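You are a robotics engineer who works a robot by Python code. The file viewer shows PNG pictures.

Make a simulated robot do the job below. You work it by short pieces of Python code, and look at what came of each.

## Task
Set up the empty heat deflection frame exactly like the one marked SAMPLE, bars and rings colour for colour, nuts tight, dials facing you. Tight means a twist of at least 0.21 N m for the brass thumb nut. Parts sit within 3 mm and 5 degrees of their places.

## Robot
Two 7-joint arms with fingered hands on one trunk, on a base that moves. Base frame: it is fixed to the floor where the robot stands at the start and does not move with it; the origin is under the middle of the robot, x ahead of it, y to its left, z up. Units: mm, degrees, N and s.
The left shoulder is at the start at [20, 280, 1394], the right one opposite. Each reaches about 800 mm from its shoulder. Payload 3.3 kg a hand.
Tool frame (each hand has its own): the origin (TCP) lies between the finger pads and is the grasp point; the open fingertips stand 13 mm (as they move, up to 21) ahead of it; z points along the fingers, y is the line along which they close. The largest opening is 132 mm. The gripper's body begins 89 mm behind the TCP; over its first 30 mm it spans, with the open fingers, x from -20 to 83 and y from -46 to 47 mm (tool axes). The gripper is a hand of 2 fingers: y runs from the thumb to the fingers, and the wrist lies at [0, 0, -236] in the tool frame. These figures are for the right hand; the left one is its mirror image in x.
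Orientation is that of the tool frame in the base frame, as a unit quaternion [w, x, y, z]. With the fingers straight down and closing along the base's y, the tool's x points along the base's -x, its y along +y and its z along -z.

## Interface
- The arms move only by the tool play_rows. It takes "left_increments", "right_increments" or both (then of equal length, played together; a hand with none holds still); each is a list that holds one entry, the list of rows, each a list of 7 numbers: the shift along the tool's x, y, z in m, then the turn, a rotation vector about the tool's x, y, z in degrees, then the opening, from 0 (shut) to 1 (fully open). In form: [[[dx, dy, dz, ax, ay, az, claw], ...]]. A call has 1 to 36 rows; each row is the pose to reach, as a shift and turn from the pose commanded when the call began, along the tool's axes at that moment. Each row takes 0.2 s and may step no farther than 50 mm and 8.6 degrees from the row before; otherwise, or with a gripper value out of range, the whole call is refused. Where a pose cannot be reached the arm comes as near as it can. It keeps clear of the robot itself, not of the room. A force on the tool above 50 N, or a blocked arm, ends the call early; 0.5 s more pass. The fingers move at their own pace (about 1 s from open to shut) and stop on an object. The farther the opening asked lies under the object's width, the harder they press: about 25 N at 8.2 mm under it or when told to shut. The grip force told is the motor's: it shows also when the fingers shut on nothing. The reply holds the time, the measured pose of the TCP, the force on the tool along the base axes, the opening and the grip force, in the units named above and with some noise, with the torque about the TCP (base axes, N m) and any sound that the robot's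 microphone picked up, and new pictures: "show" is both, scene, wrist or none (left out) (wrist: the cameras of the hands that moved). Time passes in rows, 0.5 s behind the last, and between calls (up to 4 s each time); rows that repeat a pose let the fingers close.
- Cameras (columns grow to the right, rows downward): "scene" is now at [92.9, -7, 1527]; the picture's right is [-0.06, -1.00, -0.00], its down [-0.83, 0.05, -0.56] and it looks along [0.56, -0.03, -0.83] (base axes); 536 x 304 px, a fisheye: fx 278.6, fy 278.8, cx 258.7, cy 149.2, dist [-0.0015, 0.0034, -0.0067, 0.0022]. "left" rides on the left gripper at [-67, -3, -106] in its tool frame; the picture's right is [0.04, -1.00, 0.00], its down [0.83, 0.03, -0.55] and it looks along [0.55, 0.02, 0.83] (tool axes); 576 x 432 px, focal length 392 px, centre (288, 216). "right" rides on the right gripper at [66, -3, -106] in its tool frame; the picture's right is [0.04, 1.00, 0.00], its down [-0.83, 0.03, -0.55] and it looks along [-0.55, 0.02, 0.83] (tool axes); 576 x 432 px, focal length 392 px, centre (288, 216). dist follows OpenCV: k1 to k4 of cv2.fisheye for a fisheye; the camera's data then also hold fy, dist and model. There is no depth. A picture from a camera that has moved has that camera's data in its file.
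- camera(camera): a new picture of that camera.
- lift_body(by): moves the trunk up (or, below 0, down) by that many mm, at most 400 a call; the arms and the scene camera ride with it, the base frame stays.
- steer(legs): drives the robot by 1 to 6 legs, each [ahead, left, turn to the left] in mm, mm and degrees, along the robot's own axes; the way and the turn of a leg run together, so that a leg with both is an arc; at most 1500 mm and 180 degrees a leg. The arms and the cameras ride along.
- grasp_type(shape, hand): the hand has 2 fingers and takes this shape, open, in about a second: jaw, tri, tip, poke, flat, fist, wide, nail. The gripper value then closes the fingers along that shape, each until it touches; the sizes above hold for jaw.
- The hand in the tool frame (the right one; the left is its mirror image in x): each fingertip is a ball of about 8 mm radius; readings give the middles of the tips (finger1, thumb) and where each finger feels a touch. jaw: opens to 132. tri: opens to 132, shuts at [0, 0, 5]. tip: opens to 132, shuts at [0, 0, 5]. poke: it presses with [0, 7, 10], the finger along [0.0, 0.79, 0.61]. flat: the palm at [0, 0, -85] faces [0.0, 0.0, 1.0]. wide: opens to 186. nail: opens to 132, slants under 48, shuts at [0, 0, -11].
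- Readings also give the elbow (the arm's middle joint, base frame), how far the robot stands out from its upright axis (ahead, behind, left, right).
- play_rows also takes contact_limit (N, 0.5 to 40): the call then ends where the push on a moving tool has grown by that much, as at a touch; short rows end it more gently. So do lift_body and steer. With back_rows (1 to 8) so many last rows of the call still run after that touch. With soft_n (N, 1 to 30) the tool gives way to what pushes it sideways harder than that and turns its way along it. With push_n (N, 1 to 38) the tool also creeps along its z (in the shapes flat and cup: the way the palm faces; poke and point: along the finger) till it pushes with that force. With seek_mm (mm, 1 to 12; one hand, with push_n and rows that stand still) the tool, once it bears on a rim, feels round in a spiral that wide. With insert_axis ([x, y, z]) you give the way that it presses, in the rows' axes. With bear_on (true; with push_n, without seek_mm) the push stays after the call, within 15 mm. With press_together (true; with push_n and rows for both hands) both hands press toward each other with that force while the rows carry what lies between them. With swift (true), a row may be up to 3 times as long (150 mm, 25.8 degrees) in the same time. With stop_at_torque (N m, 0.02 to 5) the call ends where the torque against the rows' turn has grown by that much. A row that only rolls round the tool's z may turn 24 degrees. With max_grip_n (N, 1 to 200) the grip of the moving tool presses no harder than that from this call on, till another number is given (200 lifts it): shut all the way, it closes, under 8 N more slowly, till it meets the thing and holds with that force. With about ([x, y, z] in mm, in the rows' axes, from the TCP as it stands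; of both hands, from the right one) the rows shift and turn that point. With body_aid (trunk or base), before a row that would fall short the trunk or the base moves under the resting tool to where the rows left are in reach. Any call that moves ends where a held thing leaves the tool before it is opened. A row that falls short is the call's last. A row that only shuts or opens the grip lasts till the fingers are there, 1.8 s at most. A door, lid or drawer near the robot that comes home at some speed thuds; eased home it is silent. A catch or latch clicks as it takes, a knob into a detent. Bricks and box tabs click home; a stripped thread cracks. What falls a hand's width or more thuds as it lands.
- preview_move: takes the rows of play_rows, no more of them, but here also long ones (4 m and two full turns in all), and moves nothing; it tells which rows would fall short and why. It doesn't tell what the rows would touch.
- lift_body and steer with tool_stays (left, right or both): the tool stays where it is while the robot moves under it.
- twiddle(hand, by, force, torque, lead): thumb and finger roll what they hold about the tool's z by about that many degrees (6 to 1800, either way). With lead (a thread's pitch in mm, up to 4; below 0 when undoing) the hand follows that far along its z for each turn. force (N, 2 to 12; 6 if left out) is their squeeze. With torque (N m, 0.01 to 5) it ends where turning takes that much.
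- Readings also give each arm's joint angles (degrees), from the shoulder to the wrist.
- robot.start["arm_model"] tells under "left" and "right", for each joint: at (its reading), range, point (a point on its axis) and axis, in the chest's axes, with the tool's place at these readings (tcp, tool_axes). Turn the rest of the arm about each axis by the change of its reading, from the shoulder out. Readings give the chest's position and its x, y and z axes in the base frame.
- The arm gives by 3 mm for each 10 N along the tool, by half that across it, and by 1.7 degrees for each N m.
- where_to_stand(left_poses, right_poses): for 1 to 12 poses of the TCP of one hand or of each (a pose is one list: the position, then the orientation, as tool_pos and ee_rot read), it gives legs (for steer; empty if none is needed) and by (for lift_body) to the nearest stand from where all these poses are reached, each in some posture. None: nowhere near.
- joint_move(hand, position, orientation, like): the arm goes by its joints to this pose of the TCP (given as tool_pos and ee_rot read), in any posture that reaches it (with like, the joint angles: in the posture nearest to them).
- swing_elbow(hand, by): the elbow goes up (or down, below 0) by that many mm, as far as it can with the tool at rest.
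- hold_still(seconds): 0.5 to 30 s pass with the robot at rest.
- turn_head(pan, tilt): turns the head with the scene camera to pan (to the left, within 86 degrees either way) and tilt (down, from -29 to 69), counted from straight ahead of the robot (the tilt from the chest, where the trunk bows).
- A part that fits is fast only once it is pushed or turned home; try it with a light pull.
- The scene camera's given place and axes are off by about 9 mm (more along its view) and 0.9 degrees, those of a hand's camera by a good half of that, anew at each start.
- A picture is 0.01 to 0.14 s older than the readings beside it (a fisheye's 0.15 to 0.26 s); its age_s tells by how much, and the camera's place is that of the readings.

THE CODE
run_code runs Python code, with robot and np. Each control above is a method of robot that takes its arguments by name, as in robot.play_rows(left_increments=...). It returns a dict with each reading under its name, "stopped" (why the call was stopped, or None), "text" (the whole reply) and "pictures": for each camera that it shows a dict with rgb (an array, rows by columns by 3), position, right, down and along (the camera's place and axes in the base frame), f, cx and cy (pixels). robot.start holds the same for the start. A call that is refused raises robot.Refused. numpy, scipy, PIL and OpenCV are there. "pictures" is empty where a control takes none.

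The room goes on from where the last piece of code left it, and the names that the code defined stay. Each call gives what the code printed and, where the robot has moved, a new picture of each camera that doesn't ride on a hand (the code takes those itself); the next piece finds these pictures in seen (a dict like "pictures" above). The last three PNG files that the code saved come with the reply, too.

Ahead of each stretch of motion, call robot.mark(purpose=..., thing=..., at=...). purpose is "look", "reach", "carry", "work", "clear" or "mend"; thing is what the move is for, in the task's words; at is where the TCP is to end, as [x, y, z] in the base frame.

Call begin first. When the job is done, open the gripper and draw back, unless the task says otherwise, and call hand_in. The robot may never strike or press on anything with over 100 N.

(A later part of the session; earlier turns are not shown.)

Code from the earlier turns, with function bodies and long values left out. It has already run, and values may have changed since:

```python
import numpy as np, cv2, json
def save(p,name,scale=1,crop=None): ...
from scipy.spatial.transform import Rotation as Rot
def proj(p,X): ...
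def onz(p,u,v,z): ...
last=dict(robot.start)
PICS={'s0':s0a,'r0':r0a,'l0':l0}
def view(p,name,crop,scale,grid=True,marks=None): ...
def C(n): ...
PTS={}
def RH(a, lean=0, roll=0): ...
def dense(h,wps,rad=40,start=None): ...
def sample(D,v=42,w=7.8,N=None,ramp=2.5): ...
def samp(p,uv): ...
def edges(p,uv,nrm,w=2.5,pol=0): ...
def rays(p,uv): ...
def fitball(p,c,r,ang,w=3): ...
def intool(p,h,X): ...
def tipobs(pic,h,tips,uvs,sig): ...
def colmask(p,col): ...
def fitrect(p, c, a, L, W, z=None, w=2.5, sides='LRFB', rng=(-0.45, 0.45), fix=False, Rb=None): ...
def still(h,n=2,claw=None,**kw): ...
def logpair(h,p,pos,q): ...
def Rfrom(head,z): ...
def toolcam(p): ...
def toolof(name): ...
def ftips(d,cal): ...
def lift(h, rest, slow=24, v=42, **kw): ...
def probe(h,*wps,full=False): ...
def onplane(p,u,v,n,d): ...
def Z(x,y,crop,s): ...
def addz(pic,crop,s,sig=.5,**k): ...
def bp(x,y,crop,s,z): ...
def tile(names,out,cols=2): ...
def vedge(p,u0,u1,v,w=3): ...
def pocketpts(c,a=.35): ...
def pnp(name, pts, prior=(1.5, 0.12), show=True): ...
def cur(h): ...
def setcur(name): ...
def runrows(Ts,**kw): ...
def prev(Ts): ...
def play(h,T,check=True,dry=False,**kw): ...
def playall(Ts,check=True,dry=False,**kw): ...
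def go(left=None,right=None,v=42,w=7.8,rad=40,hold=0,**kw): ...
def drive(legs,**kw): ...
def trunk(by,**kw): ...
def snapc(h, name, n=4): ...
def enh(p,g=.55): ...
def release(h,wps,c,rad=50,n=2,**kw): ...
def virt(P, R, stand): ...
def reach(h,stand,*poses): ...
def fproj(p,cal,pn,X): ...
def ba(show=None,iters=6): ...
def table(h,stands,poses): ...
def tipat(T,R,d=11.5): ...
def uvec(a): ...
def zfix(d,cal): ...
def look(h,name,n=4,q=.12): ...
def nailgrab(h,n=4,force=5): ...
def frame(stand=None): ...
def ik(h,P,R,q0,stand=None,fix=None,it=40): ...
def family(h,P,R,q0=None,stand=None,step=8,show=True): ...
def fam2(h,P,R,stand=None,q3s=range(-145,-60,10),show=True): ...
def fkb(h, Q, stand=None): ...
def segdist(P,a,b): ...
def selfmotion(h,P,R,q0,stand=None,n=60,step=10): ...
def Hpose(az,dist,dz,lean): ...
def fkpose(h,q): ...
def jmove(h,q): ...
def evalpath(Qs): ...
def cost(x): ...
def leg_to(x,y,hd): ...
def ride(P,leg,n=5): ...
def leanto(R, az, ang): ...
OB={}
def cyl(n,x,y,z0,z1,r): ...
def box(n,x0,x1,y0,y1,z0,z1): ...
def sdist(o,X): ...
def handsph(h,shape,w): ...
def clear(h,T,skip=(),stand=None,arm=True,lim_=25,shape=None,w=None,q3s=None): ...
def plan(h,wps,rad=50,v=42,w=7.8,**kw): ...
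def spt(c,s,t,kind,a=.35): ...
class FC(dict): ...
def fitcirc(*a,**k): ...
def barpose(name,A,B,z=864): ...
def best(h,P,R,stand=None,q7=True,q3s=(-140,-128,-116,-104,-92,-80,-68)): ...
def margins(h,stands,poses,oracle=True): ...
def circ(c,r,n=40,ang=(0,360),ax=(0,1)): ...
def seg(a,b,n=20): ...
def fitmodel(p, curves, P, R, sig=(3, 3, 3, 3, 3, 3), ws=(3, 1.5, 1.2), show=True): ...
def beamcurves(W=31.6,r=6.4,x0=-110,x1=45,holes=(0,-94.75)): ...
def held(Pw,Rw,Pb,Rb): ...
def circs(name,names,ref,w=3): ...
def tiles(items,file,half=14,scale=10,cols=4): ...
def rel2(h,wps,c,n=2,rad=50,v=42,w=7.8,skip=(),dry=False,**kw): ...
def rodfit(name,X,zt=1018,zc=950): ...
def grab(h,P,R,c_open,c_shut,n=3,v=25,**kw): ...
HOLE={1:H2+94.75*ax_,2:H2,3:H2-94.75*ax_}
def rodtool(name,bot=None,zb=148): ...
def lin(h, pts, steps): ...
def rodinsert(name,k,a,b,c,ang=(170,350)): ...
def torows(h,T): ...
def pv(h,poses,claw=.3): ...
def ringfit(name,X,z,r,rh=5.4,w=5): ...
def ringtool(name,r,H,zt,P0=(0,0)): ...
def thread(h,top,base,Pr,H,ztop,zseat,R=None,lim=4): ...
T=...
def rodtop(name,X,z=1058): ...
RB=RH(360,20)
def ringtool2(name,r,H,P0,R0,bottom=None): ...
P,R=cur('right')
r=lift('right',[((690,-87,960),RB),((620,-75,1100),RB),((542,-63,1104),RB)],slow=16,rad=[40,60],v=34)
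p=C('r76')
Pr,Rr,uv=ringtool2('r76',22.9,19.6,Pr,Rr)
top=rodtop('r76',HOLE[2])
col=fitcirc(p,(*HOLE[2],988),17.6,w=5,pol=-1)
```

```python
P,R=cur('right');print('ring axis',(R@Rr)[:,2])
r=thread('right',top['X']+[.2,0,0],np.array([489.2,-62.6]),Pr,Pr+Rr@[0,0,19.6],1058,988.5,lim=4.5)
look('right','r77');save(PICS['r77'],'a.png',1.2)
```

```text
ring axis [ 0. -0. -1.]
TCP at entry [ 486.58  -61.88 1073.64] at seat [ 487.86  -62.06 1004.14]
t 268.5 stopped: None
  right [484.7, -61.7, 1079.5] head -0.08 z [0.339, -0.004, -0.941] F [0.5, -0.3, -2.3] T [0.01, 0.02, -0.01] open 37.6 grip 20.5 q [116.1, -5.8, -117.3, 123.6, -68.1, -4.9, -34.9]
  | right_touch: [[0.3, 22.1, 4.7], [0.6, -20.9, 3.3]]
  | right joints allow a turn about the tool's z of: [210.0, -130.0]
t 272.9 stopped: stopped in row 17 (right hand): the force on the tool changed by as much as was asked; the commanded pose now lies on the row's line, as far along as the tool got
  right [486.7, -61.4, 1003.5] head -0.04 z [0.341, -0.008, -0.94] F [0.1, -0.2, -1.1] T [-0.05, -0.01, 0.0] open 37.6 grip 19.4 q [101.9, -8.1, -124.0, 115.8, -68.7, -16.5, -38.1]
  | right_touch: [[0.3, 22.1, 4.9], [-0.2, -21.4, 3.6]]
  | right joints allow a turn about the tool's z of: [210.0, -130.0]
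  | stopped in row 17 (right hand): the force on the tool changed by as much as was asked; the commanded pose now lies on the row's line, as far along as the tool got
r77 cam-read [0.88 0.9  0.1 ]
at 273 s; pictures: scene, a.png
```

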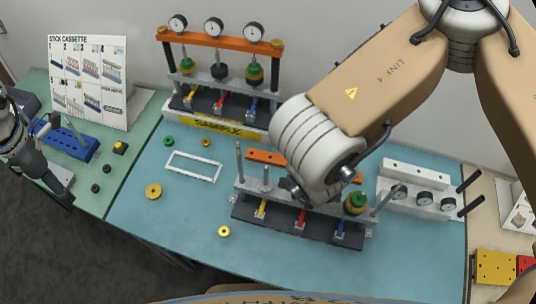

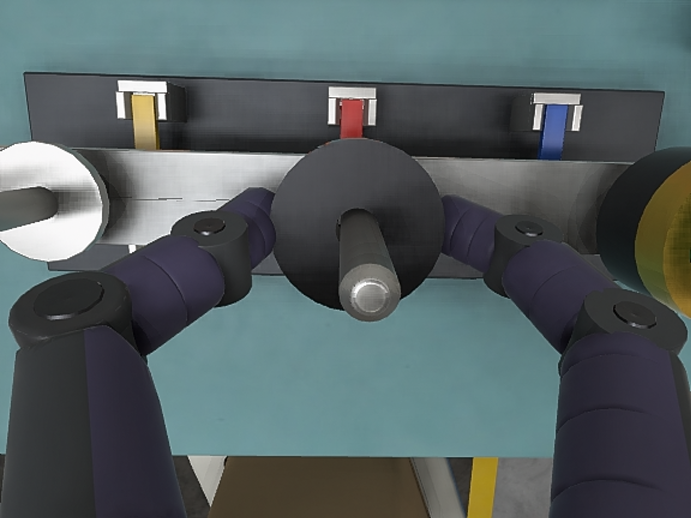

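```python
cyl('ringsB',*HOLE[2],988,1008,23)
PL=np.array([489.2,83.7]);PR=np.array([490.9,-210.2])
def chain(h,wps,rad=50,**kw):
    # dry run of a long path, from the present pose
    D=dense(h,wps,rad);T=sample(D,v=60,w=12,N=36);t=prev({h:T});print(t.split('\n')[0][:420]);return T
P,R=cur('right')
for hd,ln in((270,0),(230,-10),(200,-12),(230,-18)):
    print(hd,ln)
    T=chain('right',[(P+[0,0,90],R),((620,-200,1120),RH(310,8)),((604,-527,1020),RH(hd,ln)),((604,-527,965),RH(hd,ln)),((604,-527,1030),RH(hd,ln)),((610,-330,1130),RH((hd+270)/2,ln)),((560,-60,1225),RH(270,ln)),((*PL,1225),RH(270,ln)),((*PL,1065),RH(270,ln))],rad=[30,60,10,0,30,60,60,0])
```

```text
270 0
right hand would fall short: row 31, 32, 33, 34, 35, 36 (row 31: the arm would meet the robot's body; short by 7.0 mm and 0.0 degrees; no clear posture reaches the last pose from here; it does with the base 100.0 mm ahead and 0.0 to the left; it does with the tool turned by [11.0, 11.0, 0.0] degrees about the base axes; with body_aid the robot looks for a place from which the rows are in reach)
230 -10
every row is in reach
200 -12
every row is in reach
230 -18
every row is in reach
at 273 s; pictures: scene
```

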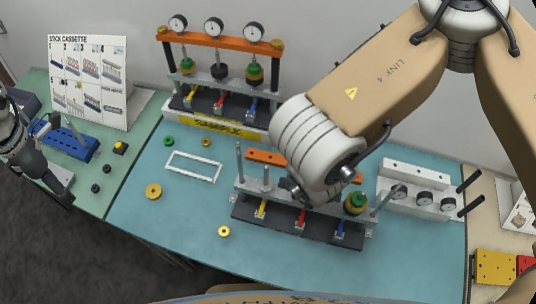

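```python
for hd in(300,270):
    T=chain('right',[(P+[0,0,90],R),((620,-200,1120),RH(320,8)),((684,-527,1020),RH(hd)),((684,-527,965),RH(hd)),((684,-527,1030),RH(hd)),((600,-330,1200),RH((hd+270)/2)),((*PR,1225),RH(270)),((*PR,1065),RH(270)),((*PR,1150),RH(270)),
       ((604,-450,1080),RH(250,-10)),((604,-527,1020),RH(250,-10)),((604,-527,965),RH(250,-10)),((604,-527,1030),RH(250,-10)),((610,-330,1130),RH(260,-10)),((560,-60,1225),RH(270,-10)),((*PL,1225),RH(270,-10)),((*PL,1065),RH(270,-10))],rad=30)
wps=[(P+[0,0,90],R,.42),((620,-170,1120),RH(325,8),.36),((680,-510,1060),RH(285),.28),((684,-527,1005),RH(285),.28)]
_=rel2('right',wps,.42,n=1,rad=[25,80,30],skip=('ringsB',),dry=True)
```

```text
every row is in reach
every row is in reach
19 rows; every row is in reach
near: [(18, 'slB', 'finger', 18), (20, 'collarB', 'finger', 0), (20, 'ringsC', 'finger', 0), (20, 'rodB', 'finger', 0)]
at 273 s; pictures: scene
```

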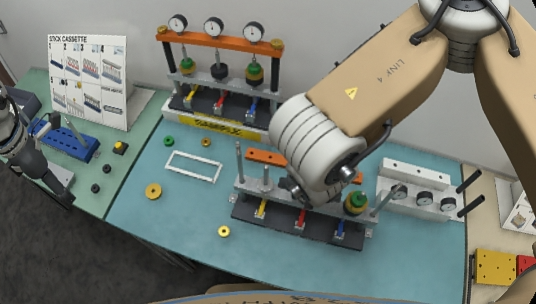

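```python
robot.mark(purpose='reach',thing='black sleeve for the right post',at=[684,-527,962])
rel2('right',wps,.42,n=1,rad=[25,80,30],skip=('ringsB',))
look('right','r78');p=C('r78')
X=PTS['slB']
mk=np.vstack([proj(p,circ((*X[:2],980),8,16)[0]),proj(p,circ((*X[:2],868),8,16)[0])])
view(p,'a.png',(0,0,576,432),1.6,marks=mk)
view(p,'b.png',(240,50,350,210),6,marks=mk)
```

```text
19 rows; every row is in reach
near: [(18, 'slB', 'finger', 18), (20, 'collarB', 'finger', 0), (20, 'ringsC', 'finger', 0), (20, 'rodB', 'finger', 0)]
t 278.8 stopped: None
  right [685.5, -525.2, 1003.0] head -75.14 z [0.002, 0.006, -1.0] F [0.1, -0.5, 0.0] T [0.03, -0.02, 0.01] open 38.1 grip 0.1 q [97.2, 61.8, -128.6, 54.9, -64.1, 21.0, -88.2]
  | right joints allow a turn about the tool's z of: [280.0, -90.0]
r78 cam-cmd [ 1.15  1.3  -0.56] read-cmd [ 1.5  1.8 -2. ] rot [ 0.32 -0.06 -0.  ]
at 279 s; pictures: scene, a.png, b.png
```

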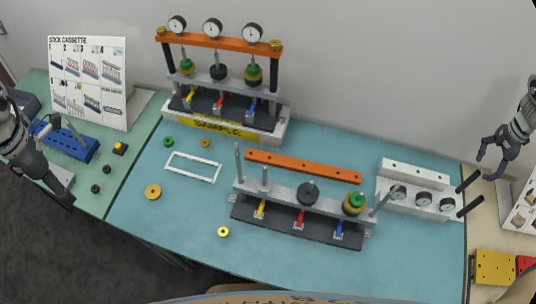

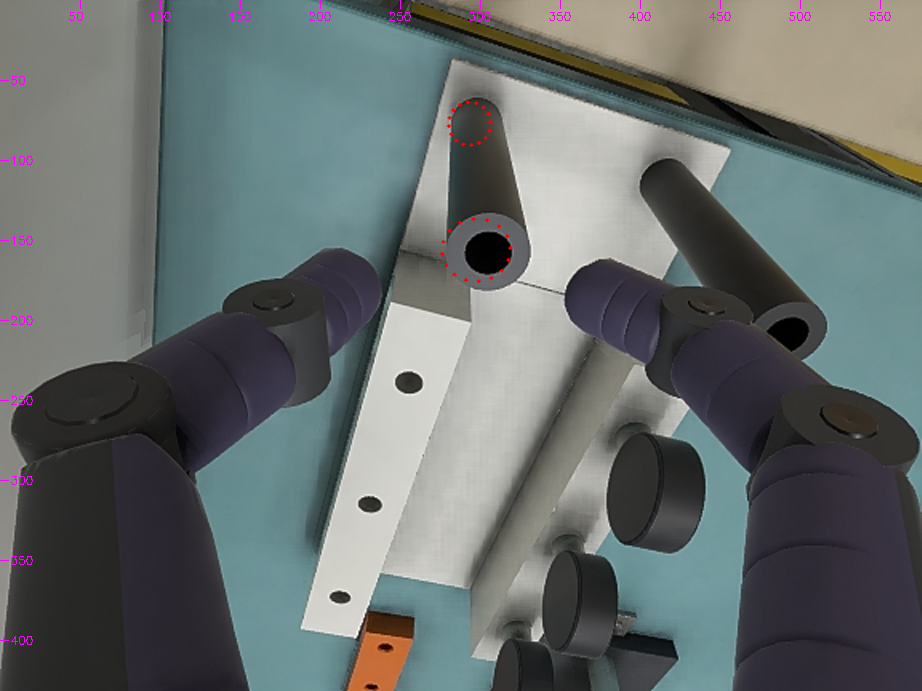

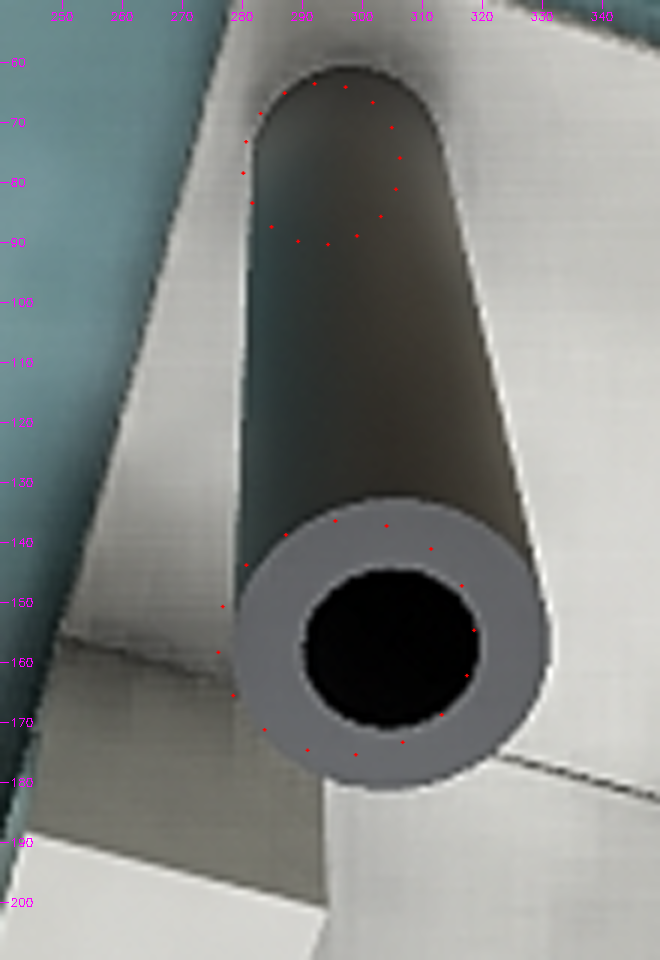

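```python
for z in(978,980,982):
    a=fitcirc(p,onz(p,304.8,157,z),10,w=2.5);b=fitcirc(p,a['X'],5.5,w=2.5);print(z,a['X'],a['r'],b['X'],b['r'])
for z in(862,866,870):
    c=fitcirc(p,onz(p,298,77,z),10,w=2.5,ang=(285-85,285+85));print(z,c['X'],c['r'],c['rms'])
print(cur('right')[0])
```

```text
978 [ 680.86 -526.67  978.  ] 10.101750544461503 [ 680.85 -526.62  978.  ] 5.551065593459093
980 [ 681.24 -527.55  980.  ] 9.953457740743747 [ 681.22 -527.5   980.  ] 5.4695764281406465
982 [ 681.61 -528.43  982.  ] 9.805165369574928 [ 681.6  -528.39  982.  ] 5.388087360675558
862 [ 680.86 -526.41  862.  ] 10.11103702174562 0.08236648822764539
866 [ 681.27 -527.37  866.  ] 9.95069365217925 0.08235295230771315
870 [ 681.68 -528.32  870.  ] 9.79035414525885 0.0823502634428806
[ 684.71 -526.18 1004.47]
at 279 s; pictures: none, as the robot has not moved
```

```python
r=grab('right',(681.1,-527.3,963.5),RH(285),.24,0.04,n=3,max_grip_n=15)
assert 12<r['right_opening']<21 and r['right_finger_force']>5
OB.pop('slB',None)
P,R=cur('right')
robot.mark(purpose='carry',thing='black sleeve for the right post',at=[491,-210,1069])
T=plan('right',[(P+[0,0,75],R),((650,-400,1150),RH(280)),((560,-240,1235),RH(272)),((491,-207,1236),RH(270))],rad=[25,70,40],v=38)
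play('right',T)
look('right','r79');p=C('r79')
view(p,'a.png',(200,0,400,280),3.4,marks=proj(p,circ((*PR,1115),3,12)[0]))
```

```text
t 281.0 stopped: None
  right [681.9, -528.4, 962.0] head -75.14 z [0.002, 0.006, -1.0] F [0.8, -0.3, 0.7] T [-0.04, -0.01, 0.01] open 17.5 grip 15.3 q [88.6, 60.3, -127.3, 52.0, -57.0, 22.2, -86.4]
  | left_mean force: [0.02, -0.06, -0.18]
  | right_mean force: [-0.03, -0.38, -0.06]
  | right_touch: [[0.1, 8.7, 4.2], [0.0, -9.6, 3.5]]
  | right joints allow a turn about the tool's z of: [300.0, -90.0]
16 rows; every row is in reach
near: []
t 285.4 stopped: None
  right [489.4, -208.0, 1233.7] head -90.32 z [0.001, 0.001, -1.0] F [-0.3, -0.5, -0.4] T [0.04, 0.0, 0.02] open 16.9 grip 15.0 q [143.8, 38.6, -115.4, 132.5, -69.6, 36.7, 21.5]
  | right_touch: [[0.1, 8.6, 3.8], [0.4, -9.7, 4.0]]
  | right joints allow a turn about the tool's z of: [150.0, -190.0]
r79 cam-cmd [ 0.37 -2.7  -2.27] read-cmd [-1.6 -1.  -2.3] rot [-0.02 -0.01 -0.28]
at 285 s; pictures: scene, a.png
```

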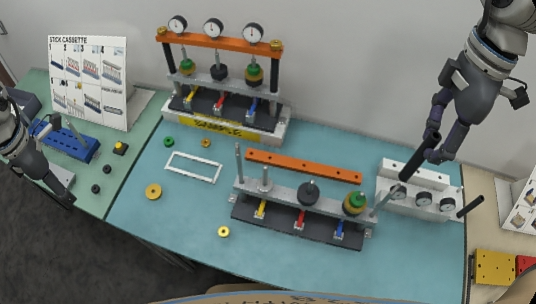

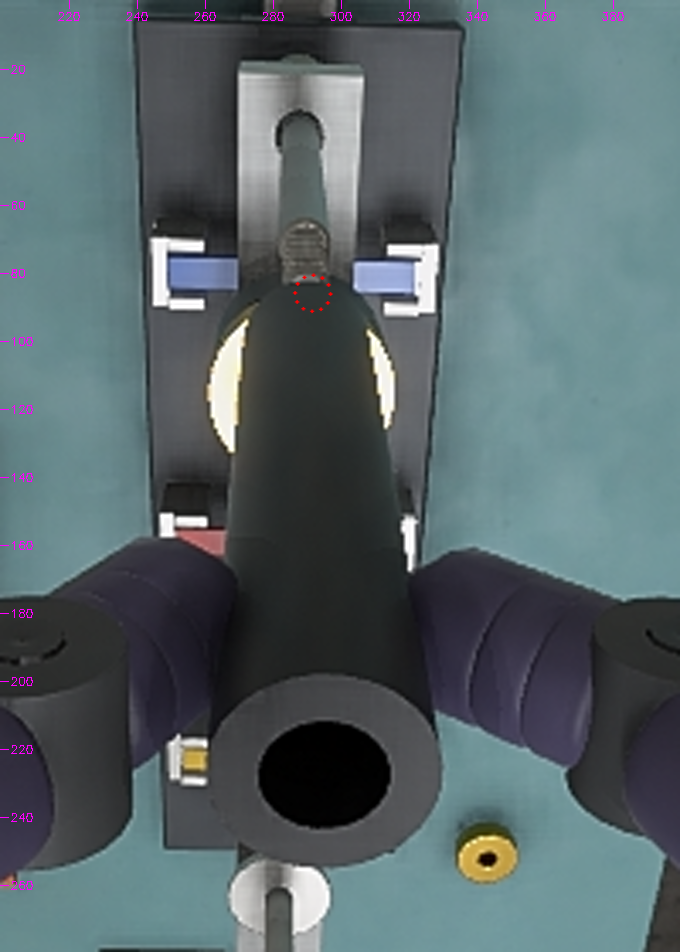

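```python
def cylsil(cam,P0,P1,r,n=25):
    # silhouette lines of a cylinder seen from cam position
    P0,P1=np.array(P0,float),np.array(P1,float);a=(P1-P0)/np.linalg.norm(P1-P0);v=cam-P0;v-=a*(v@a);d=np.linalg.norm(v);v/=d;u=np.cross(a,v);c=r/d;s=np.sqrt(1-c*c)
    return [seg(P0+r*(c*v+k*s*u),P1+r*(c*v+k*s*u),n) for k in(1,-1)]
def sleevetool(name,P0,R0,L=114.6,an=(-70,70),zr=(25,108)):
    pt=toolcam(PICS[name]);cam=R0.T@(pt['position']-P0)
    cs=[circ((0,0,0),10,50),circ((0,0,0),5.5,40),circ((0,0,L),10,40,ang=an)]+cylsil(cam,(0,0,zr[0]),(0,0,zr[1]),10,40)
    return fitmodel(pt,cs,P0,R0,sig=(3,3,1,3,3,.01),ws=(4,2.5,1.5))
Ps,Rs,uv=sleevetool('r79',np.array([0,-.5,-17.]),np.eye(3))
def postfit(name,X,zr=(985,1080),zr2=(1088,1100)):
    p=C(name);P0=np.array([*X[:2],0.]);cam=p['position']-P0
    cs=[circ((0,0,970),6.4,30,ang=(185,355))]+cylsil(cam,(0,0,zr[0]),(0,0,zr[1]),4.9,25)+cylsil(cam,(0,0,zr2[0]),(0,0,zr2[1]),3.9,10)
    return fitmodel(p,cs,P0,np.eye(3),sig=(3,3,.01,.001,.001,.001),ws=(4,2,1.5))
Pp,_,uv2=postfit('r79',PR)
P,R=cur('right');print('end',P+R@(Ps+Rs@[0,0,114.6]),'top',P+R@Ps,P)
im=dict(p);im['rgb']=(255*(p['rgb']/255.)**.55).astype(np.uint8)
view(im,'a.png',(245,15,335,150),7,marks=np.vstack([uv,uv2]))
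```

```text
fit [ -1.19  -0.72 -18.66] turn [0.28 0.19 0.  ] res [(47, 0.14), (40, 0.1), (27, 0.22), (37, 0.31), (39, 0.32)] sd [0.13 0.03 0.19 0.04 0.06 0.01]
fit [ 492.29 -210.42    0.  ] turn [ 0. -0. -0.] res [(30, 0.18), (24, 0.13), (25, 0.25), (10, 0.33), (3, 0.44)] sd [0.06 0.12 0.01 0.   0.   0.  ]
end [ 492.2  -208.26 1138.01] top [ 491.61 -207.85 1252.61] [ 490.89 -209.05 1233.95]
at 285 s; pictures: a.png
```

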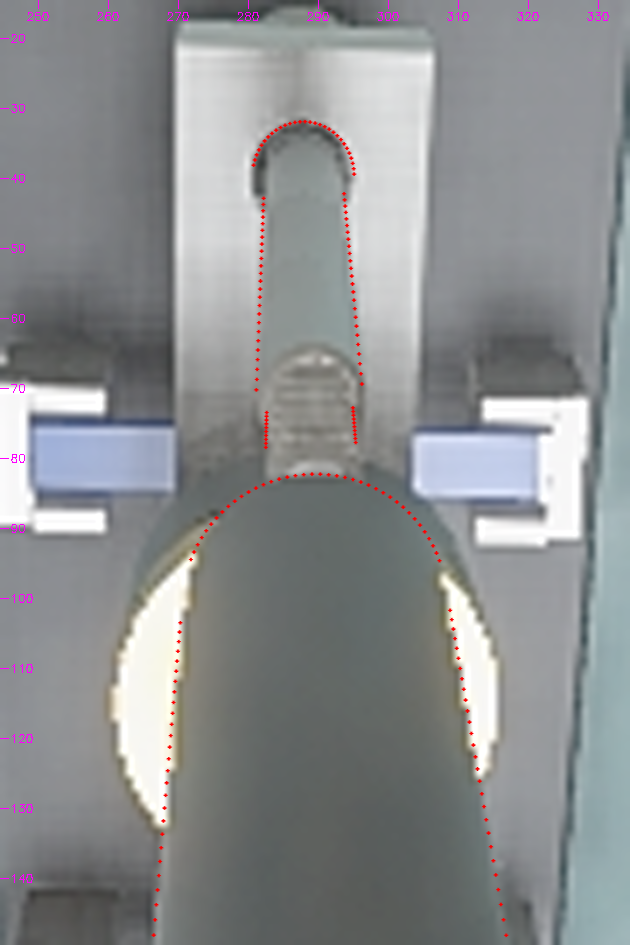

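```python
e=Ps+Rs@[0,0,114.6]
r=thread('right',Pp,Pp,Ps,e,1115,970,lim=4)
look('right','r80');save(PICS['r80'],'a.png',1.2)
```

```text
TCP at entry [ 490.98 -211.21 1210.94] at seat [ 490.98 -211.21 1065.94]
t 286.3 stopped: None
  right [489.3, -211.0, 1217.1] head -90.32 z [0.001, 0.001, -1.0] F [-0.7, 0.0, -0.3] T [0.02, -0.01, 0.01] open 16.9 grip 15.3 q [141.5, 39.3, -116.1, 134.2, -68.9, 33.4, 22.4]
  | right_touch: [[-0.1, 9.2, 3.9], [0.2, -9.4, 4.1]]
  | right joints allow a turn about the tool's z of: [150.0, -190.0]
t 294.0 stopped: stopped in row 26 (right hand): the force on the tool changed by as much as was asked; the commanded pose now lies on the row's line, as far along as the tool got
  right [490.2, -211.6, 1065.8] head -90.32 z [0.001, 0.001, -1.0] F [-0.3, 0.6, 1.5] T [0.02, 0.08, -0.02] open 16.7 grip 14.7 q [114.9, 35.9, -125.7, 134.3, -61.7, 0.7, 22.5]
  | right_touch: [[-0.1, 8.7, 4.8], [0.2, -9.0, 3.0]]
  | right joints allow a turn about the tool's z of: [150.0, -190.0]
  | stopped in row 26 (right hand): the force on the tool changed by as much as was asked; the commanded pose now lies on the row's line, as far along as the tool got
r80 cam-read [1.16 0.9  0.32]
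at 294 s; pictures: scene, a.png
```

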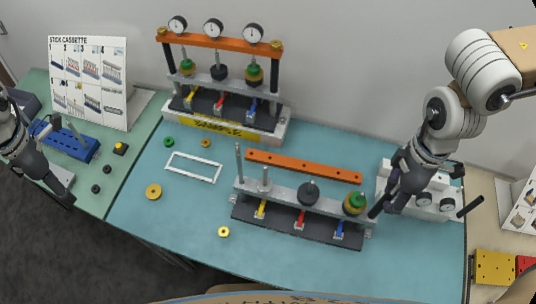

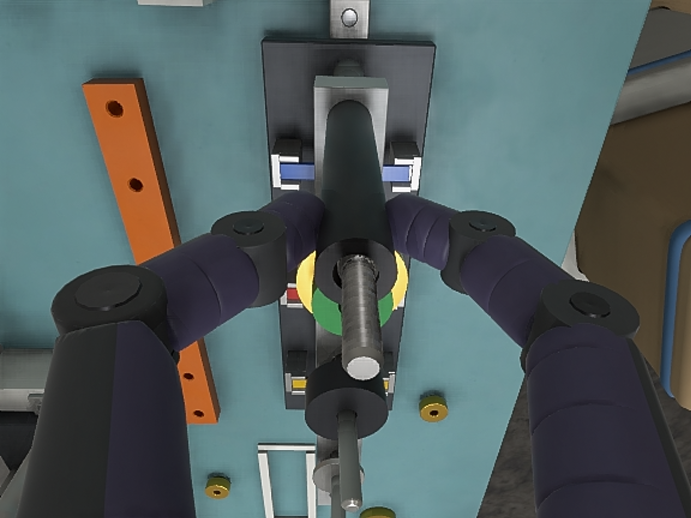

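```python
P,R=cur('right');cyl('sleeveR',*PR,970,1085,10)
robot.mark(purpose='reach',thing='black sleeve for the left post',at=[601,-527,962])
RS=RH(255,-10)
wps=[(P+[0,-55,8],R,.28),((590,-490,1065),RS,.28),((601.5,-527.5,1005),RS,.28)]
rel2('right',wps,.28,n=1,rad=[25,40],skip=('sleeveR',))
look('right','r81');p=C('r81')
a=fitcirc(p,(601.5,-527.5,979.4),10,w=8);a=fitcirc(p,a['X'],10,w=2);b=fitcirc(p,a['X'],5.5,w=2.5);c=fitcirc(p,(*a['X'][:2],864.8),10,w=4,ang=(255-80,255+80))
for o in(a,b,c): print(o['X'],o['r'],o['rms'])
view(p,'a.png',(200,0,400,260),3.4,marks=np.vstack([a['E'],b['E'],c['E']]))
```

```text
11 rows; every row is in reach
near: [(16, 'postR', 'finger', 0), (17, 'slF', 'finger', 10)]
t 298.0 stopped: None
  right [604.2, -527.0, 1004.3] head -104.75 z [0.048, 0.17, -0.984] F [0.0, 0.4, -0.5] T [0.0, 0.0, -0.02] open 37.1 grip 0.1 q [111.6, 86.5, -131.7, 81.4, -64.7, 12.8, -59.4]
  | right joints allow a turn about the tool's z of: [230.0, -110.0]
r81 cam-cmd [ 2.89  0.89 -1.2 ] read-cmd [ 2.7  0.5 -0.7] rot [ 0.09 -0.22  0.26]
[ 602.82 -527.23  979.4 ] 9.952783990901416 0.10061122806586636
[ 602.85 -527.19  979.4 ] 5.482046774335226 0.0930494162751423
[ 603.02 -526.9   864.8 ] 9.958649166084983 0.07739082319786739
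at 298 s; pictures: scene, a.png
```

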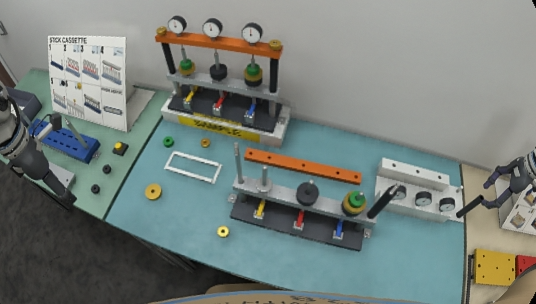

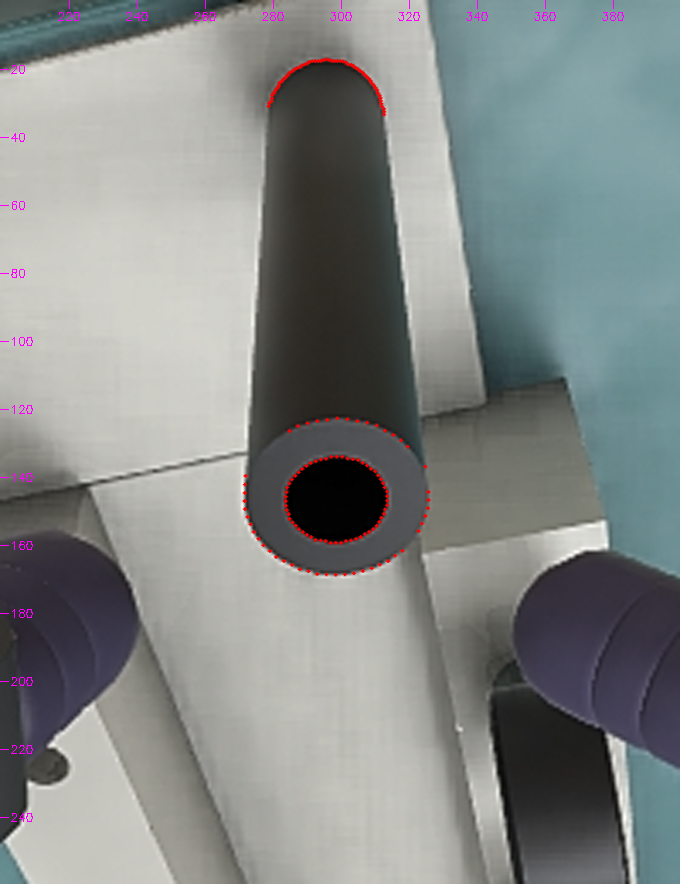

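```python
tgt=np.array([602.8,-527.2,959.5])-RS@[0,0,4.2]
r=grab('right',tgt,RS,.24,0.04,n=3,max_grip_n=15)
assert 12<r['right_opening']<21 and r['right_finger_force']>5
OB.pop('slF',None)
P,R=cur('right')
robot.mark(purpose='carry',thing='black sleeve for the left post',at=[489,83,1066])
T=plan('right',[(P+[0,0,115],R),((618,-330,1150),RH(260,-10)),((575,-40,1232),RH(268,-10)),((512,80,1232),RH(270,-10))],rad=[40,80,60],v=40)
play('right',T)
look('right','r82');p=C('r82')
Ps,Rs,uv=sleevetool('r82',np.array([-3.6,-.5,-16.]),Rot.from_euler('y',10,degrees=True).as_matrix())
o=fitcirc(p,(*PL,1114.5),3,w=5,pol=-1);print(o['X'],o['r'],o['rms'])
view(p,'a.png',(230,0,400,170),5,marks=np.vstack([uv,o['E']]))
```

```text
t 300.3 stopped: None
  right [602.6, -527.0, 963.8] head -105.20 z [0.043, 0.171, -0.984] F [0.8, -0.1, 0.7] T [-0.01, -0.02, 0.03] open 16.1 grip 14.7 q [91.8, 83.7, -122.3, 78.5, -54.4, 14.5, -57.5]
  | left_mean force: [-0.31, 0.11, -0.1]
  | right_mean force: [-0.21, -0.2, 0.39]
  | right_touch: [[0.3, 9.9, 4.5], [-0.5, -8.5, 4.3]]
  | right joints allow a turn about the tool's z of: [230.0, -110.0]
22 rows; every row is in reach
near: []
t 306.4 stopped: None
  right [509.9, 81.5, 1230.5] head -90.26 z [-0.002, 0.169, -0.986] F [0.7, 0.7, -0.7] T [0.01, -0.02, -0.03] open 16.1 grip 14.8 q [125.5, -6.3, -107.9, 77.0, -65.0, 36.3, 19.8]
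  | right_touch: [[0.5, 9.5, 4.3], [0.0, -9.3, 3.7]]
  | right joints allow a turn about the tool's z of: [160.0, -210.0]
r82 cam-cmd [-1.95  0.54 -0.82] read-cmd [-2.1  1.5 -1.5] rot [-0.29  0.24 -0.3 ]
fit [ -2.95   0.43 -15.77] turn [ 0.83 -0.31  0.  ] res [(48, 0.16), (40, 0.07), (39, 0.12), (40, 0.27), (39, 0.19)] sd [0.13 0.03 0.19 0.03 0.06 0.01]
[ 489.91   84.24 1114.5 ] 3.093342271955648 0.10463487361552523
at 306 s; pictures: scene, a.png
```

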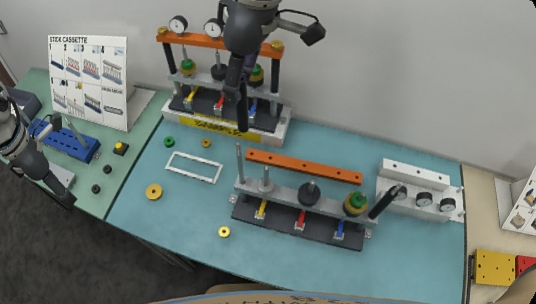

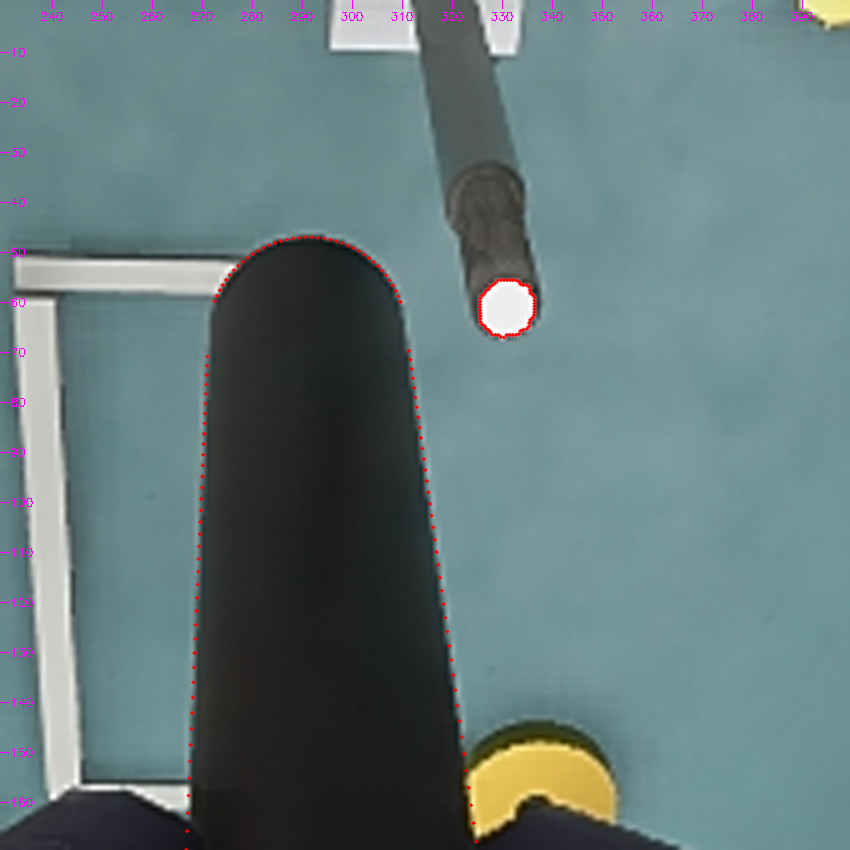

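```python
def upright(R,Ro):
    a=(R@Ro)[:,2];v=np.cross(a,[0,0,-1.]);print('tilt',np.degrees(v));return Rot.from_rotvec(v).as_matrix()@R
P,R=cur('right');Rn=upright(R,Rs)
r=thread('right',o['X'],o['X'],Ps,Ps+Rs@[0,0,114.6],1115,970,R=Rn,lim=4)
look('right','r83');save(PICS['r83'],'a.png',1.2)
```

```text
tilt [-0.01  0.59  0.  ]
TCP at entry [ 490.11   83.99 1213.56] at seat [ 490.11   83.99 1068.56]
t 307.5 stopped: None
  right [487.4, 84.4, 1218.5] head -90.46 z [-0.009, 0.165, -0.986] F [-0.7, -0.3, -0.8] T [0.02, 0.0, -0.02] open 16.1 grip 15.1 q [124.0, -6.6, -105.3, 81.0, -65.1, 33.3, 24.1]
  | right_touch: [[0.7, 9.9, 4.2], [0.4, -8.7, 3.9]]
  | right joints allow a turn about the tool's z of: [150.0, -200.0]
t 315.0 stopped: stopped in row 26 (right hand): the force on the tool changed by as much as was asked; the commanded pose now lies on the row's line, as far along as the tool got
  right [487.8, 84.6, 1067.5] head -90.46 z [-0.009, 0.165, -0.986] F [-0.2, -0.2, 1.2] T [0.0, -0.02, 0.01] open 16.1 grip 15.3 q [105.2, -8.6, -114.7, 83.0, -55.4, 14.5, 25.3]
  | right_touch: [[-0.7, 9.0, 3.5], [0.5, -9.1, 4.2]]
  | right joints allow a turn about the tool's z of: [160.0, -100.0]
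  | stopped in row 26 (right hand): the force on the tool changed by as much as was asked; the commanded pose now lies on the row's line, as far along as the tool got
r83 cam-read [0.94 0.91 0.9 ]
at 315 s; pictures: scene, a.png
```

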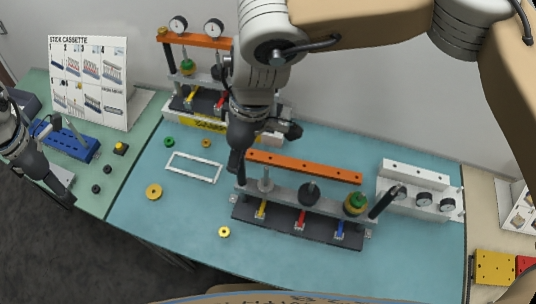

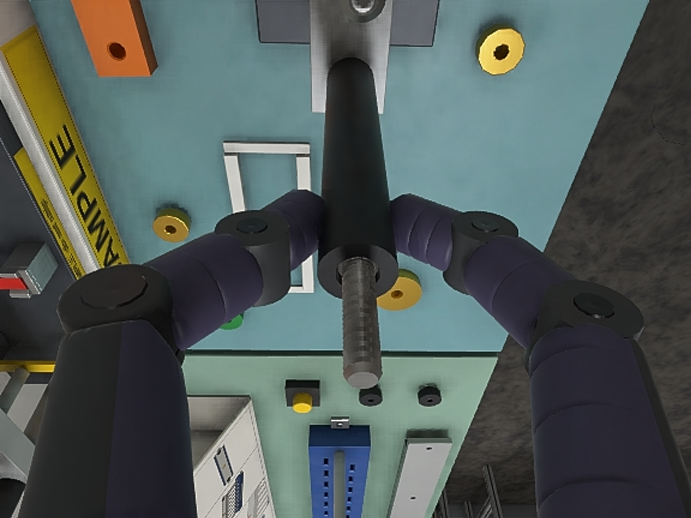

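```python
cyl('sleeveL',*PL,970,1085,10)
p=C('r83')
for n,z,r in(('nutB',875,13),('nutF',875,13)):
    for zz in (872,875):
        o=fitcirc(p,onz(p,*{'nutB':(143,189),'nutF':(418,43)}[n],zz),r,w=4);print(n,o['X'],o['r'],o['rms'])
Lp={'yelL':((435,321,874),RH(235)),'greenL':((597.6,359,874),RH(235)),'st1hi':((490,45,1112),RH(235)),'st1lo':((490,32,1002),RH(235)),'nutB':((620,244,872),RH(235)),'pLhi':((489,84,1150),RH(235)),'pLlo':((489,84,1108),RH(235))}
Rp={'orange':((631,-38,875),RH(272)),'orHi':((490,-63,1140),RH(270)),'orLo':((490,-63,1098),RH(270))}
stands=[(150,0,0,1378),(160,-30,3,1330),(165,-40,6,1300),(165,-20,3,1260)]
margins('left',stands,Lp,oracle=True);margins('right',stands,Rp,oracle=True)
```

```text
nutB [624.83 250.31 872.  ] 13.872594117773268 0.11397800867978282
nutB [623.5 247.8 875. ] 13.7311025533164 0.11397462767323506
nutF [394.22 104.98 872.  ] 13.302677664875958 0.13856309045119902
nutF [395.25 103.95 875.  ] 13.16700004916019 0.13855577501081237
                     yelL      greenL    st1hi     st1lo     nutB      pLhi      pLlo     
(150,0,0,1378)       30/j5     29/j5!    17/j2!    14/j2!    25/j5!    25/j2     24/j5    
(160,-30,3,1330)     24/j5     24/j5!    20/j2!    17/j2!    22/j5!    27/j5     26/j5    
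(165,-40,6,1300)     20/j5     20/j5!    19/j2!    16/j2!    19/j5!    27/j2     27/j2    
(165,-20,3,1260)     19/j3     19/j3!    19/j2!    15/j2!    19/j3!    26/j1     26/j2    
                     orange    orHi      orLo     
(150,0,0,1378)       none!     22/j2     21/j2    
(160,-30,3,1330)     none!     20/j2     20/j2    
(165,-40,6,1300)     none!     22/j2     21/j2    
(165,-20,3,1260)     1/j2!     22/j2     22/j2
at 315 s; pictures: scene
```

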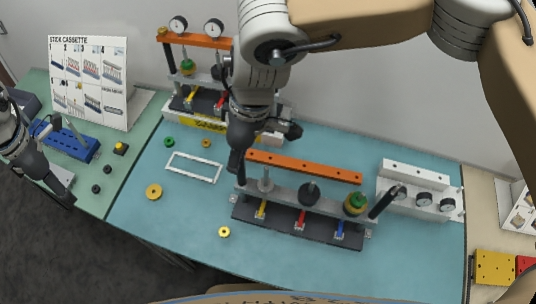

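```python
Dp={'nutF':((395,104,872),RH(290)),'pRhi':((491,-210,1150),RH(290)),'pRlo':((491,-210,1108),RH(290)),'d1':((581,-283,948),RH(360)),'d3':((581,-433,948),RH(360)),'d3up':((581,-433,1030),RH(360)),'o1hi':((490,32,1200),RH(360)),'o1lo':((490,32,1135),RH(360)),'o3hi':((490,-158,1200),RH(360)),'o3lo':((490,-158,1135),RH(360))}
margins('right',[(100,-60,30,1378),(110,-30,27,1378),(110,-10,22,1378),(90,-40,27,1378)],Dp,oracle=True)
for st in[(160,-30,0,1378),(170,-50,0,1378),(170,-50,0,1330)]:
    print(st,reach('left',st,*Lp.values()))
```

```text
nutF      pRhi      pRlo      d1        d3        d3up      o1hi      o1lo      o3hi      o3lo     
(100,-60,30,1378)    9/j2!     3/j4      4/j4      23/j5     26/j5     7/j5      19/j3     19/j5     10/j4     9/j4     
(110,-30,27,1378)    11/j2!    2/j4      3/j4      23/j5     24/j7     6/j5      20/j5     20/j5     8/j4      6/j4     
(110,-10,22,1378)    9/j2!     7/j4      8/j4      23/j5     21/j7     8/j5      21/j5     21/j5     12/j4     11/j5    
(90,-40,27,1378)     10/j2!    8/j4      8/j4      23/j5     25/j7     7/j3      19/j3     19/j3     14/j4     12/j4    
(160, -30, 0, 1378) ['ok', 'legs: [] by: -200', 'ok', 'ok', 'legs: [] by: -200', 'ok', 'ok']
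(170, -50, 0, 1378) ['ok', 'legs: [] by: -200', 'ok', 'ok', 'legs: [] by: -200', 'ok', 'ok']
(170, -50, 0, 1330) ['ok', 'legs: [] by: -100', 'ok', 'ok', 'legs: [] by: -100', 'ok', 'ok']
at 315 s; pictures: scene
```

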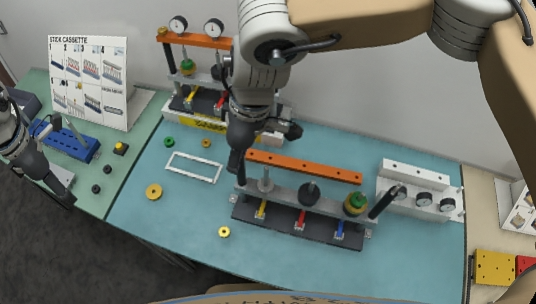

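```python
def vchain(h,stand,wps,rad=30):
    return chain(h,[virt(w[0],w[1],stand) for w in wps],rad=rad)
for st in[(160,-30,0,1378),(175,-40,0,1378),(175,-40,0,1330)]:
    print(st)
    R_=RH(235)
    vchain('left',st,[((435,321,960),R_),((435,321,874),R_),((435,321,960),R_),((490,150,1150),R_),((490,32,1150),R_),((490,32,1002),R_)])
    vchain('left',st,[((490,150,1150),R_),((597,359,960),R_),((597,359,874),R_),((597,359,960),R_),((490,150,1150),R_),((490,32,1150),R_),((490,32,1015),R_)])
    vchain('left',st,[((490,150,1150),R_),((622,247,960),R_),((622,247,868),R_),((622,247,960),R_),((490,84,1150),R_),((490,84,1100),R_)])
for st in[(60,-40,25,1378),(70,-20,23,1378)]:
    R_=RH(290)
    vchain('right',st,[((420,0,1150),R_),((395,104,960),R_),((395,104,868),R_),((395,104,960),R_),((430,-100,1150),R_),((491,-210,1150),R_),((491,-210,1100),R_)])
```

```text
(160, -30, 0, 1378)
every row is in reach
every row is in reach
every row is in reach
(175, -40, 0, 1378)
every row is in reach
every row is in reach
every row is in reach
(175, -40, 0, 1330)
every row is in reach
every row is in reach
every row is in reach
right hand would fall short: row 16 (row 16: the arm would meet the robot's body; short by 9.0 mm and 0.0 degrees; another posture of the arm reaches the last pose; with body_aid the robot looks for a place from which the rows are in reach)
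every row is in reach
at 315 s; pictures: scene
```

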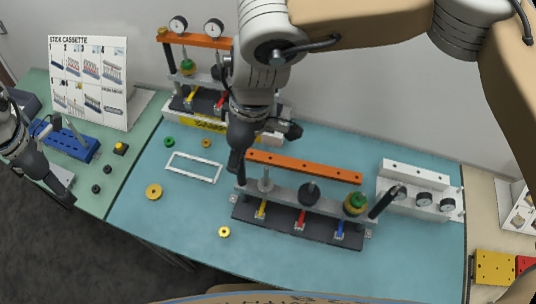

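```python
P,R=cur('right')
robot.mark(purpose='reach',thing='orange top beam',at=[631,-38,875])
wps=[(P+[0,0,82],R,.28),((600,-10,1120),RH(272,-4),.36),((630,-38,980),RH(272.2),.42),((630.8,-38.1,910),RH(272.2),.42)]
rel2('right',wps,.28,n=1,rad=[18,60,30],skip=('sleeveL',))
look('right','r84');p=C('r84')
for n in('or1','or2','or3'):
    o=fitcirc(p,(*PTS[n][:2],875.3),5.3,w=4);print(n,o['X'],o['r'],o['rms'])
print(fitrect(p,[630.8,-38.1,875.3],92.2,324,31.6,sides='LRF',rng=(-.1,.45),w=5))
view(p,'a.png',(0,0,576,432),1.6)
view(p,'b.png',(240,110,350,410),3.3)
```

```text
13 rows; every row is in reach
near: [(12, 'postL', 'finger', 0), (18, 'sample', 'wrist', 12), (20, 'sample', 'arm-112', 12), (23, 'orange', 'finger', 12)]
t 319.7 stopped: None
  right [633.3, -35.4, 907.9] head -87.73 z [-0.001, 0.004, -1.0] F [0.2, -0.6, -1.1] T [0.0, 0.0, -0.03] open 55.0 grip 0.0 q [78.8, -7.0, -129.5, 36.5, -55.7, 21.8, -18.0]
  | right joints allow a turn about the tool's z of: [210.0, -170.0]
r84 cam-cmd [ 2.91  1.16 -1.71] read-cmd [ 2.5  2.7 -2.1] rot [0.24 0.16 0.02]
or1 [625.3  108.43 875.3 ] 4.340929311082022 0.1184122774275217
or2 [627.27  56.36 875.3 ] 4.253481534870736 0.13177325144410298
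or3 [630.74 -37.94 875.3 ] 5.330153805277713 0.1134999157369492
(array([630.75, -37.2 ,  92.14, 324.  ,  32.35]), 0.04, {'L': 40, 'R': 40, 'F': 10})
at 320 s; pictures: scene, a.png, b.png
```

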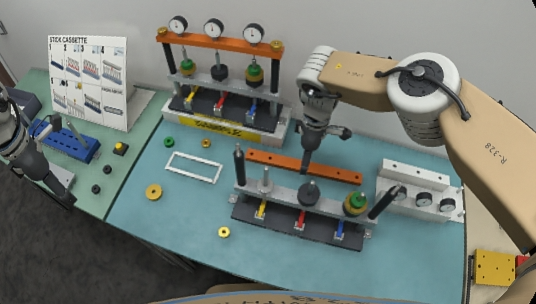

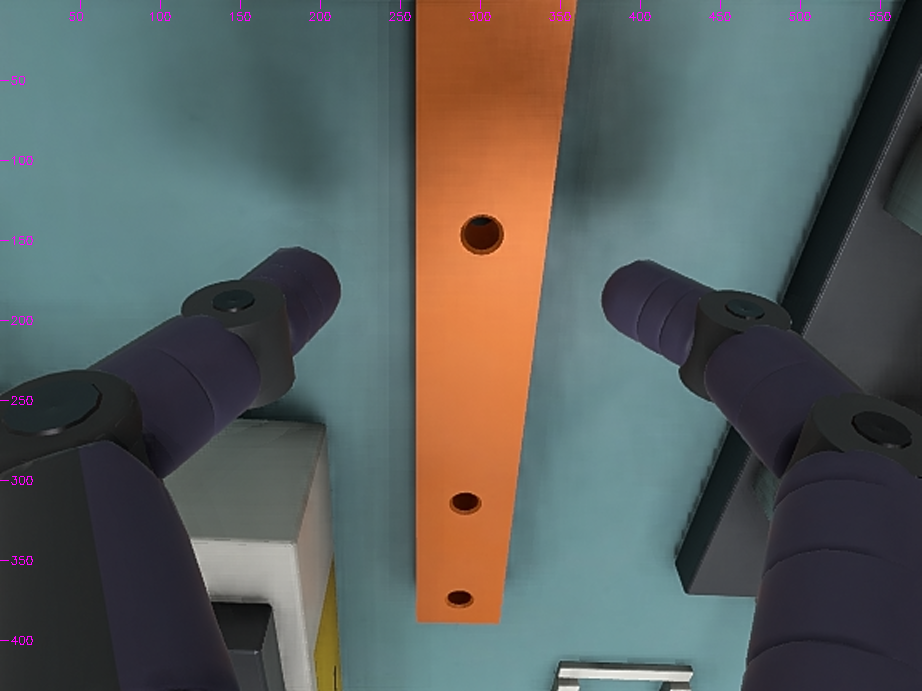

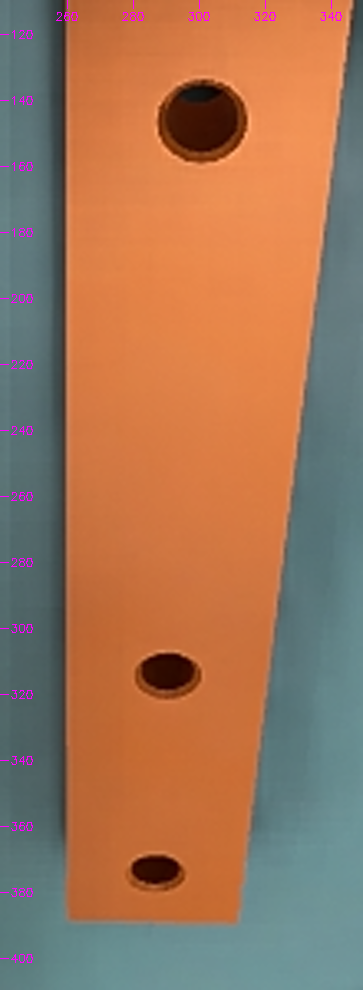

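```python
go(right=[((630.75,-37.8,875.3),RH(272.14),.33)],v=20)
look('right','r85');pt=toolcam(PICS['r85'])
def orcurves(): return [seg((-110,s*16.1,0),(45,s*16.1,0),40) for s in(1,-1)]+[circ((h,0,0),5.3) for h in (0,-94.75)]
Po,Ro,uv=fitmodel(pt,orcurves(),(0,0,0),np.eye(3),ws=(7,3,1.5),sig=(3,3,3,.5,1,3))
print(last['chest position'])
view(pt,'a.png',(200,130,400,432),3,marks=uv)
```

```text
t 321.0 stopped: None
  right [629.4, -36.6, 875.0] head -87.73 z [0.004, -0.004, -1.0] F [-0.9, 0.6, -0.3] T [-0.02, 0.01, -0.01] open 42.7 grip 0.0 q [72.2, -12.3, -138.0, 24.8, -51.1, 28.1, -17.4]
  | right joints allow a turn about the tool's z of: [30.0, -160.0]
r85 cam-cmd [-0.79  0.04  1.52] read-cmd [-1.35  1.2  -0.3 ] rot [-0.17 -0.17  0.23]
fit [ 0.83 -1.31  0.54] turn [-0.03 -0.59  0.15] res [(40, 0.1), (40, 0.11), (38, 0.13), (40, 0.14)] sd [0.1  0.03 0.16 0.43 0.07 0.02]
[143.4, -62.1, 1378.0]
at 321 s; pictures: scene, a.png
```

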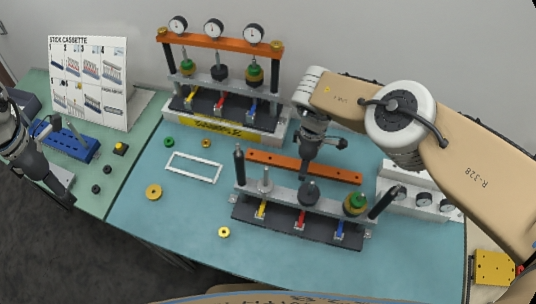

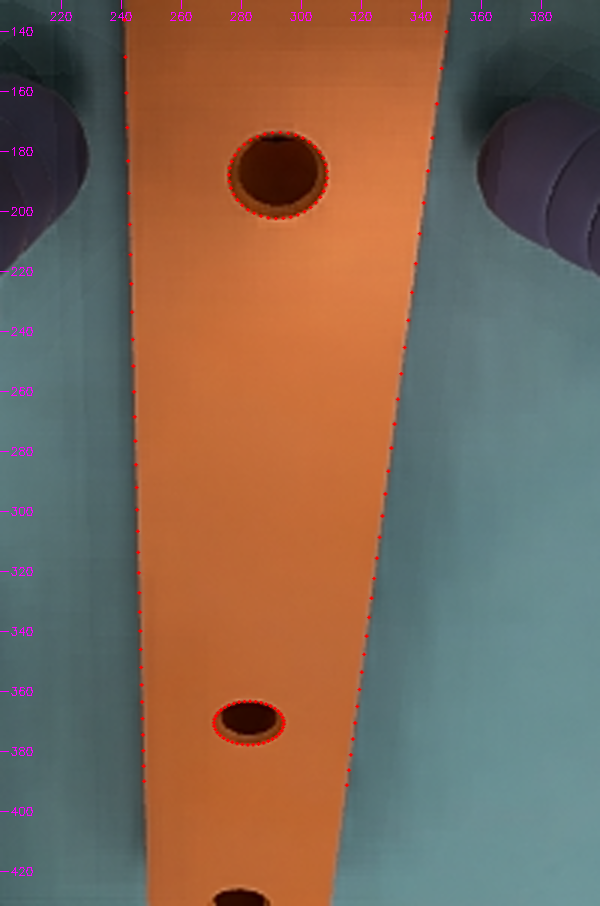

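```python
P,R=cur('right');Pt=P+R@[.8,-1.0,.5]
T=(np.array([Pt]*4),np.array([R]*4),np.array([.3,.12,.12,.12]))
r=play('right',T,max_grip_n=30)
look('right','r86');pt=toolcam(PICS['r86'])
Po,Ro,uv=fitmodel(pt,orcurves(),(0,0,0),np.eye(3),ws=(7,3,1.5),sig=(3,3,3,.5,1,3))
P,R=cur('right');print(P,'beam x axis',(R@Ro)[:,0])
leg=leg_to(160,-30,0);print(leg)
for Pq in[(600,-100,1010),(590,-60,1150)]: print(ride(Pq,leg),ride(np.array(Pq)+[0,162,0],leg),ride(np.array(Pq)-[0,162,0],leg))
print('left',ride(cur('left')[0],leg))
```

```text
t 323.0 stopped: None
  right [629.8, -37.6, 874.5] head -87.57 z [0.003, -0.003, -1.0] F [0.1, 0.9, -0.5] T [0.01, 0.0, -0.01] open 29.2 grip 24.9 q [72.1, -12.1, -137.9, 24.8, -51.0, 28.0, -17.5]
  | left_mean force: [0.09, -0.11, 0.09]
  | right_mean force: [0.27, 0.38, -0.05]
  | right_touch: [[-0.2, 16.0, 4.0], [0.5, -15.8, 3.9]]
  | right joints allow a turn about the tool's z of: [40.0, -160.0]
r86 cam-cmd [-1.1  -0.65 -0.27] read-cmd [-1.68  0.85 -0.65] rot [ 0.   -0.05  0.03]
fit [-0.45 -0.21 -1.11] turn [ 0.22 -0.62  0.12] res [(40, 0.12), (38, 0.11), (39, 0.12), (37, 0.1)] sd [0.11 0.03 0.17 0.52 0.07 0.02]
[630.99 -38.56 875.  ] beam x axis [ 0.04 -1.   -0.01]
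[26.039049619745697, 31.333742480901513, -20.0]
[[599.0, -131.0], [595.0, -161.0], [589.0, -191.0], [580.0, -220.0]] [[613.0, 31.0], [624.0, -1.0], [631.0, -34.0], [636.0, -68.0]] [[585.0, -292.0], [567.0, -320.0], [547.0, -347.0], [525.0, -372.0]]
[[593.0, -90.0], [593.0, -120.0], [590.0, -150.0], [585.0, -179.0]] [[607.0, 72.0], [621.0, 40.0], [632.0, 7.0], [640.0, -27.0]] [[578.0, -251.0], [564.0, -279.0], [548.0, -306.0], [529.0, -331.0]]
left [[333.0, 368.0], [374.0, 359.0], [414.0, 346.0], [453.0, 330.0]]
at 323 s; pictures: scene
```

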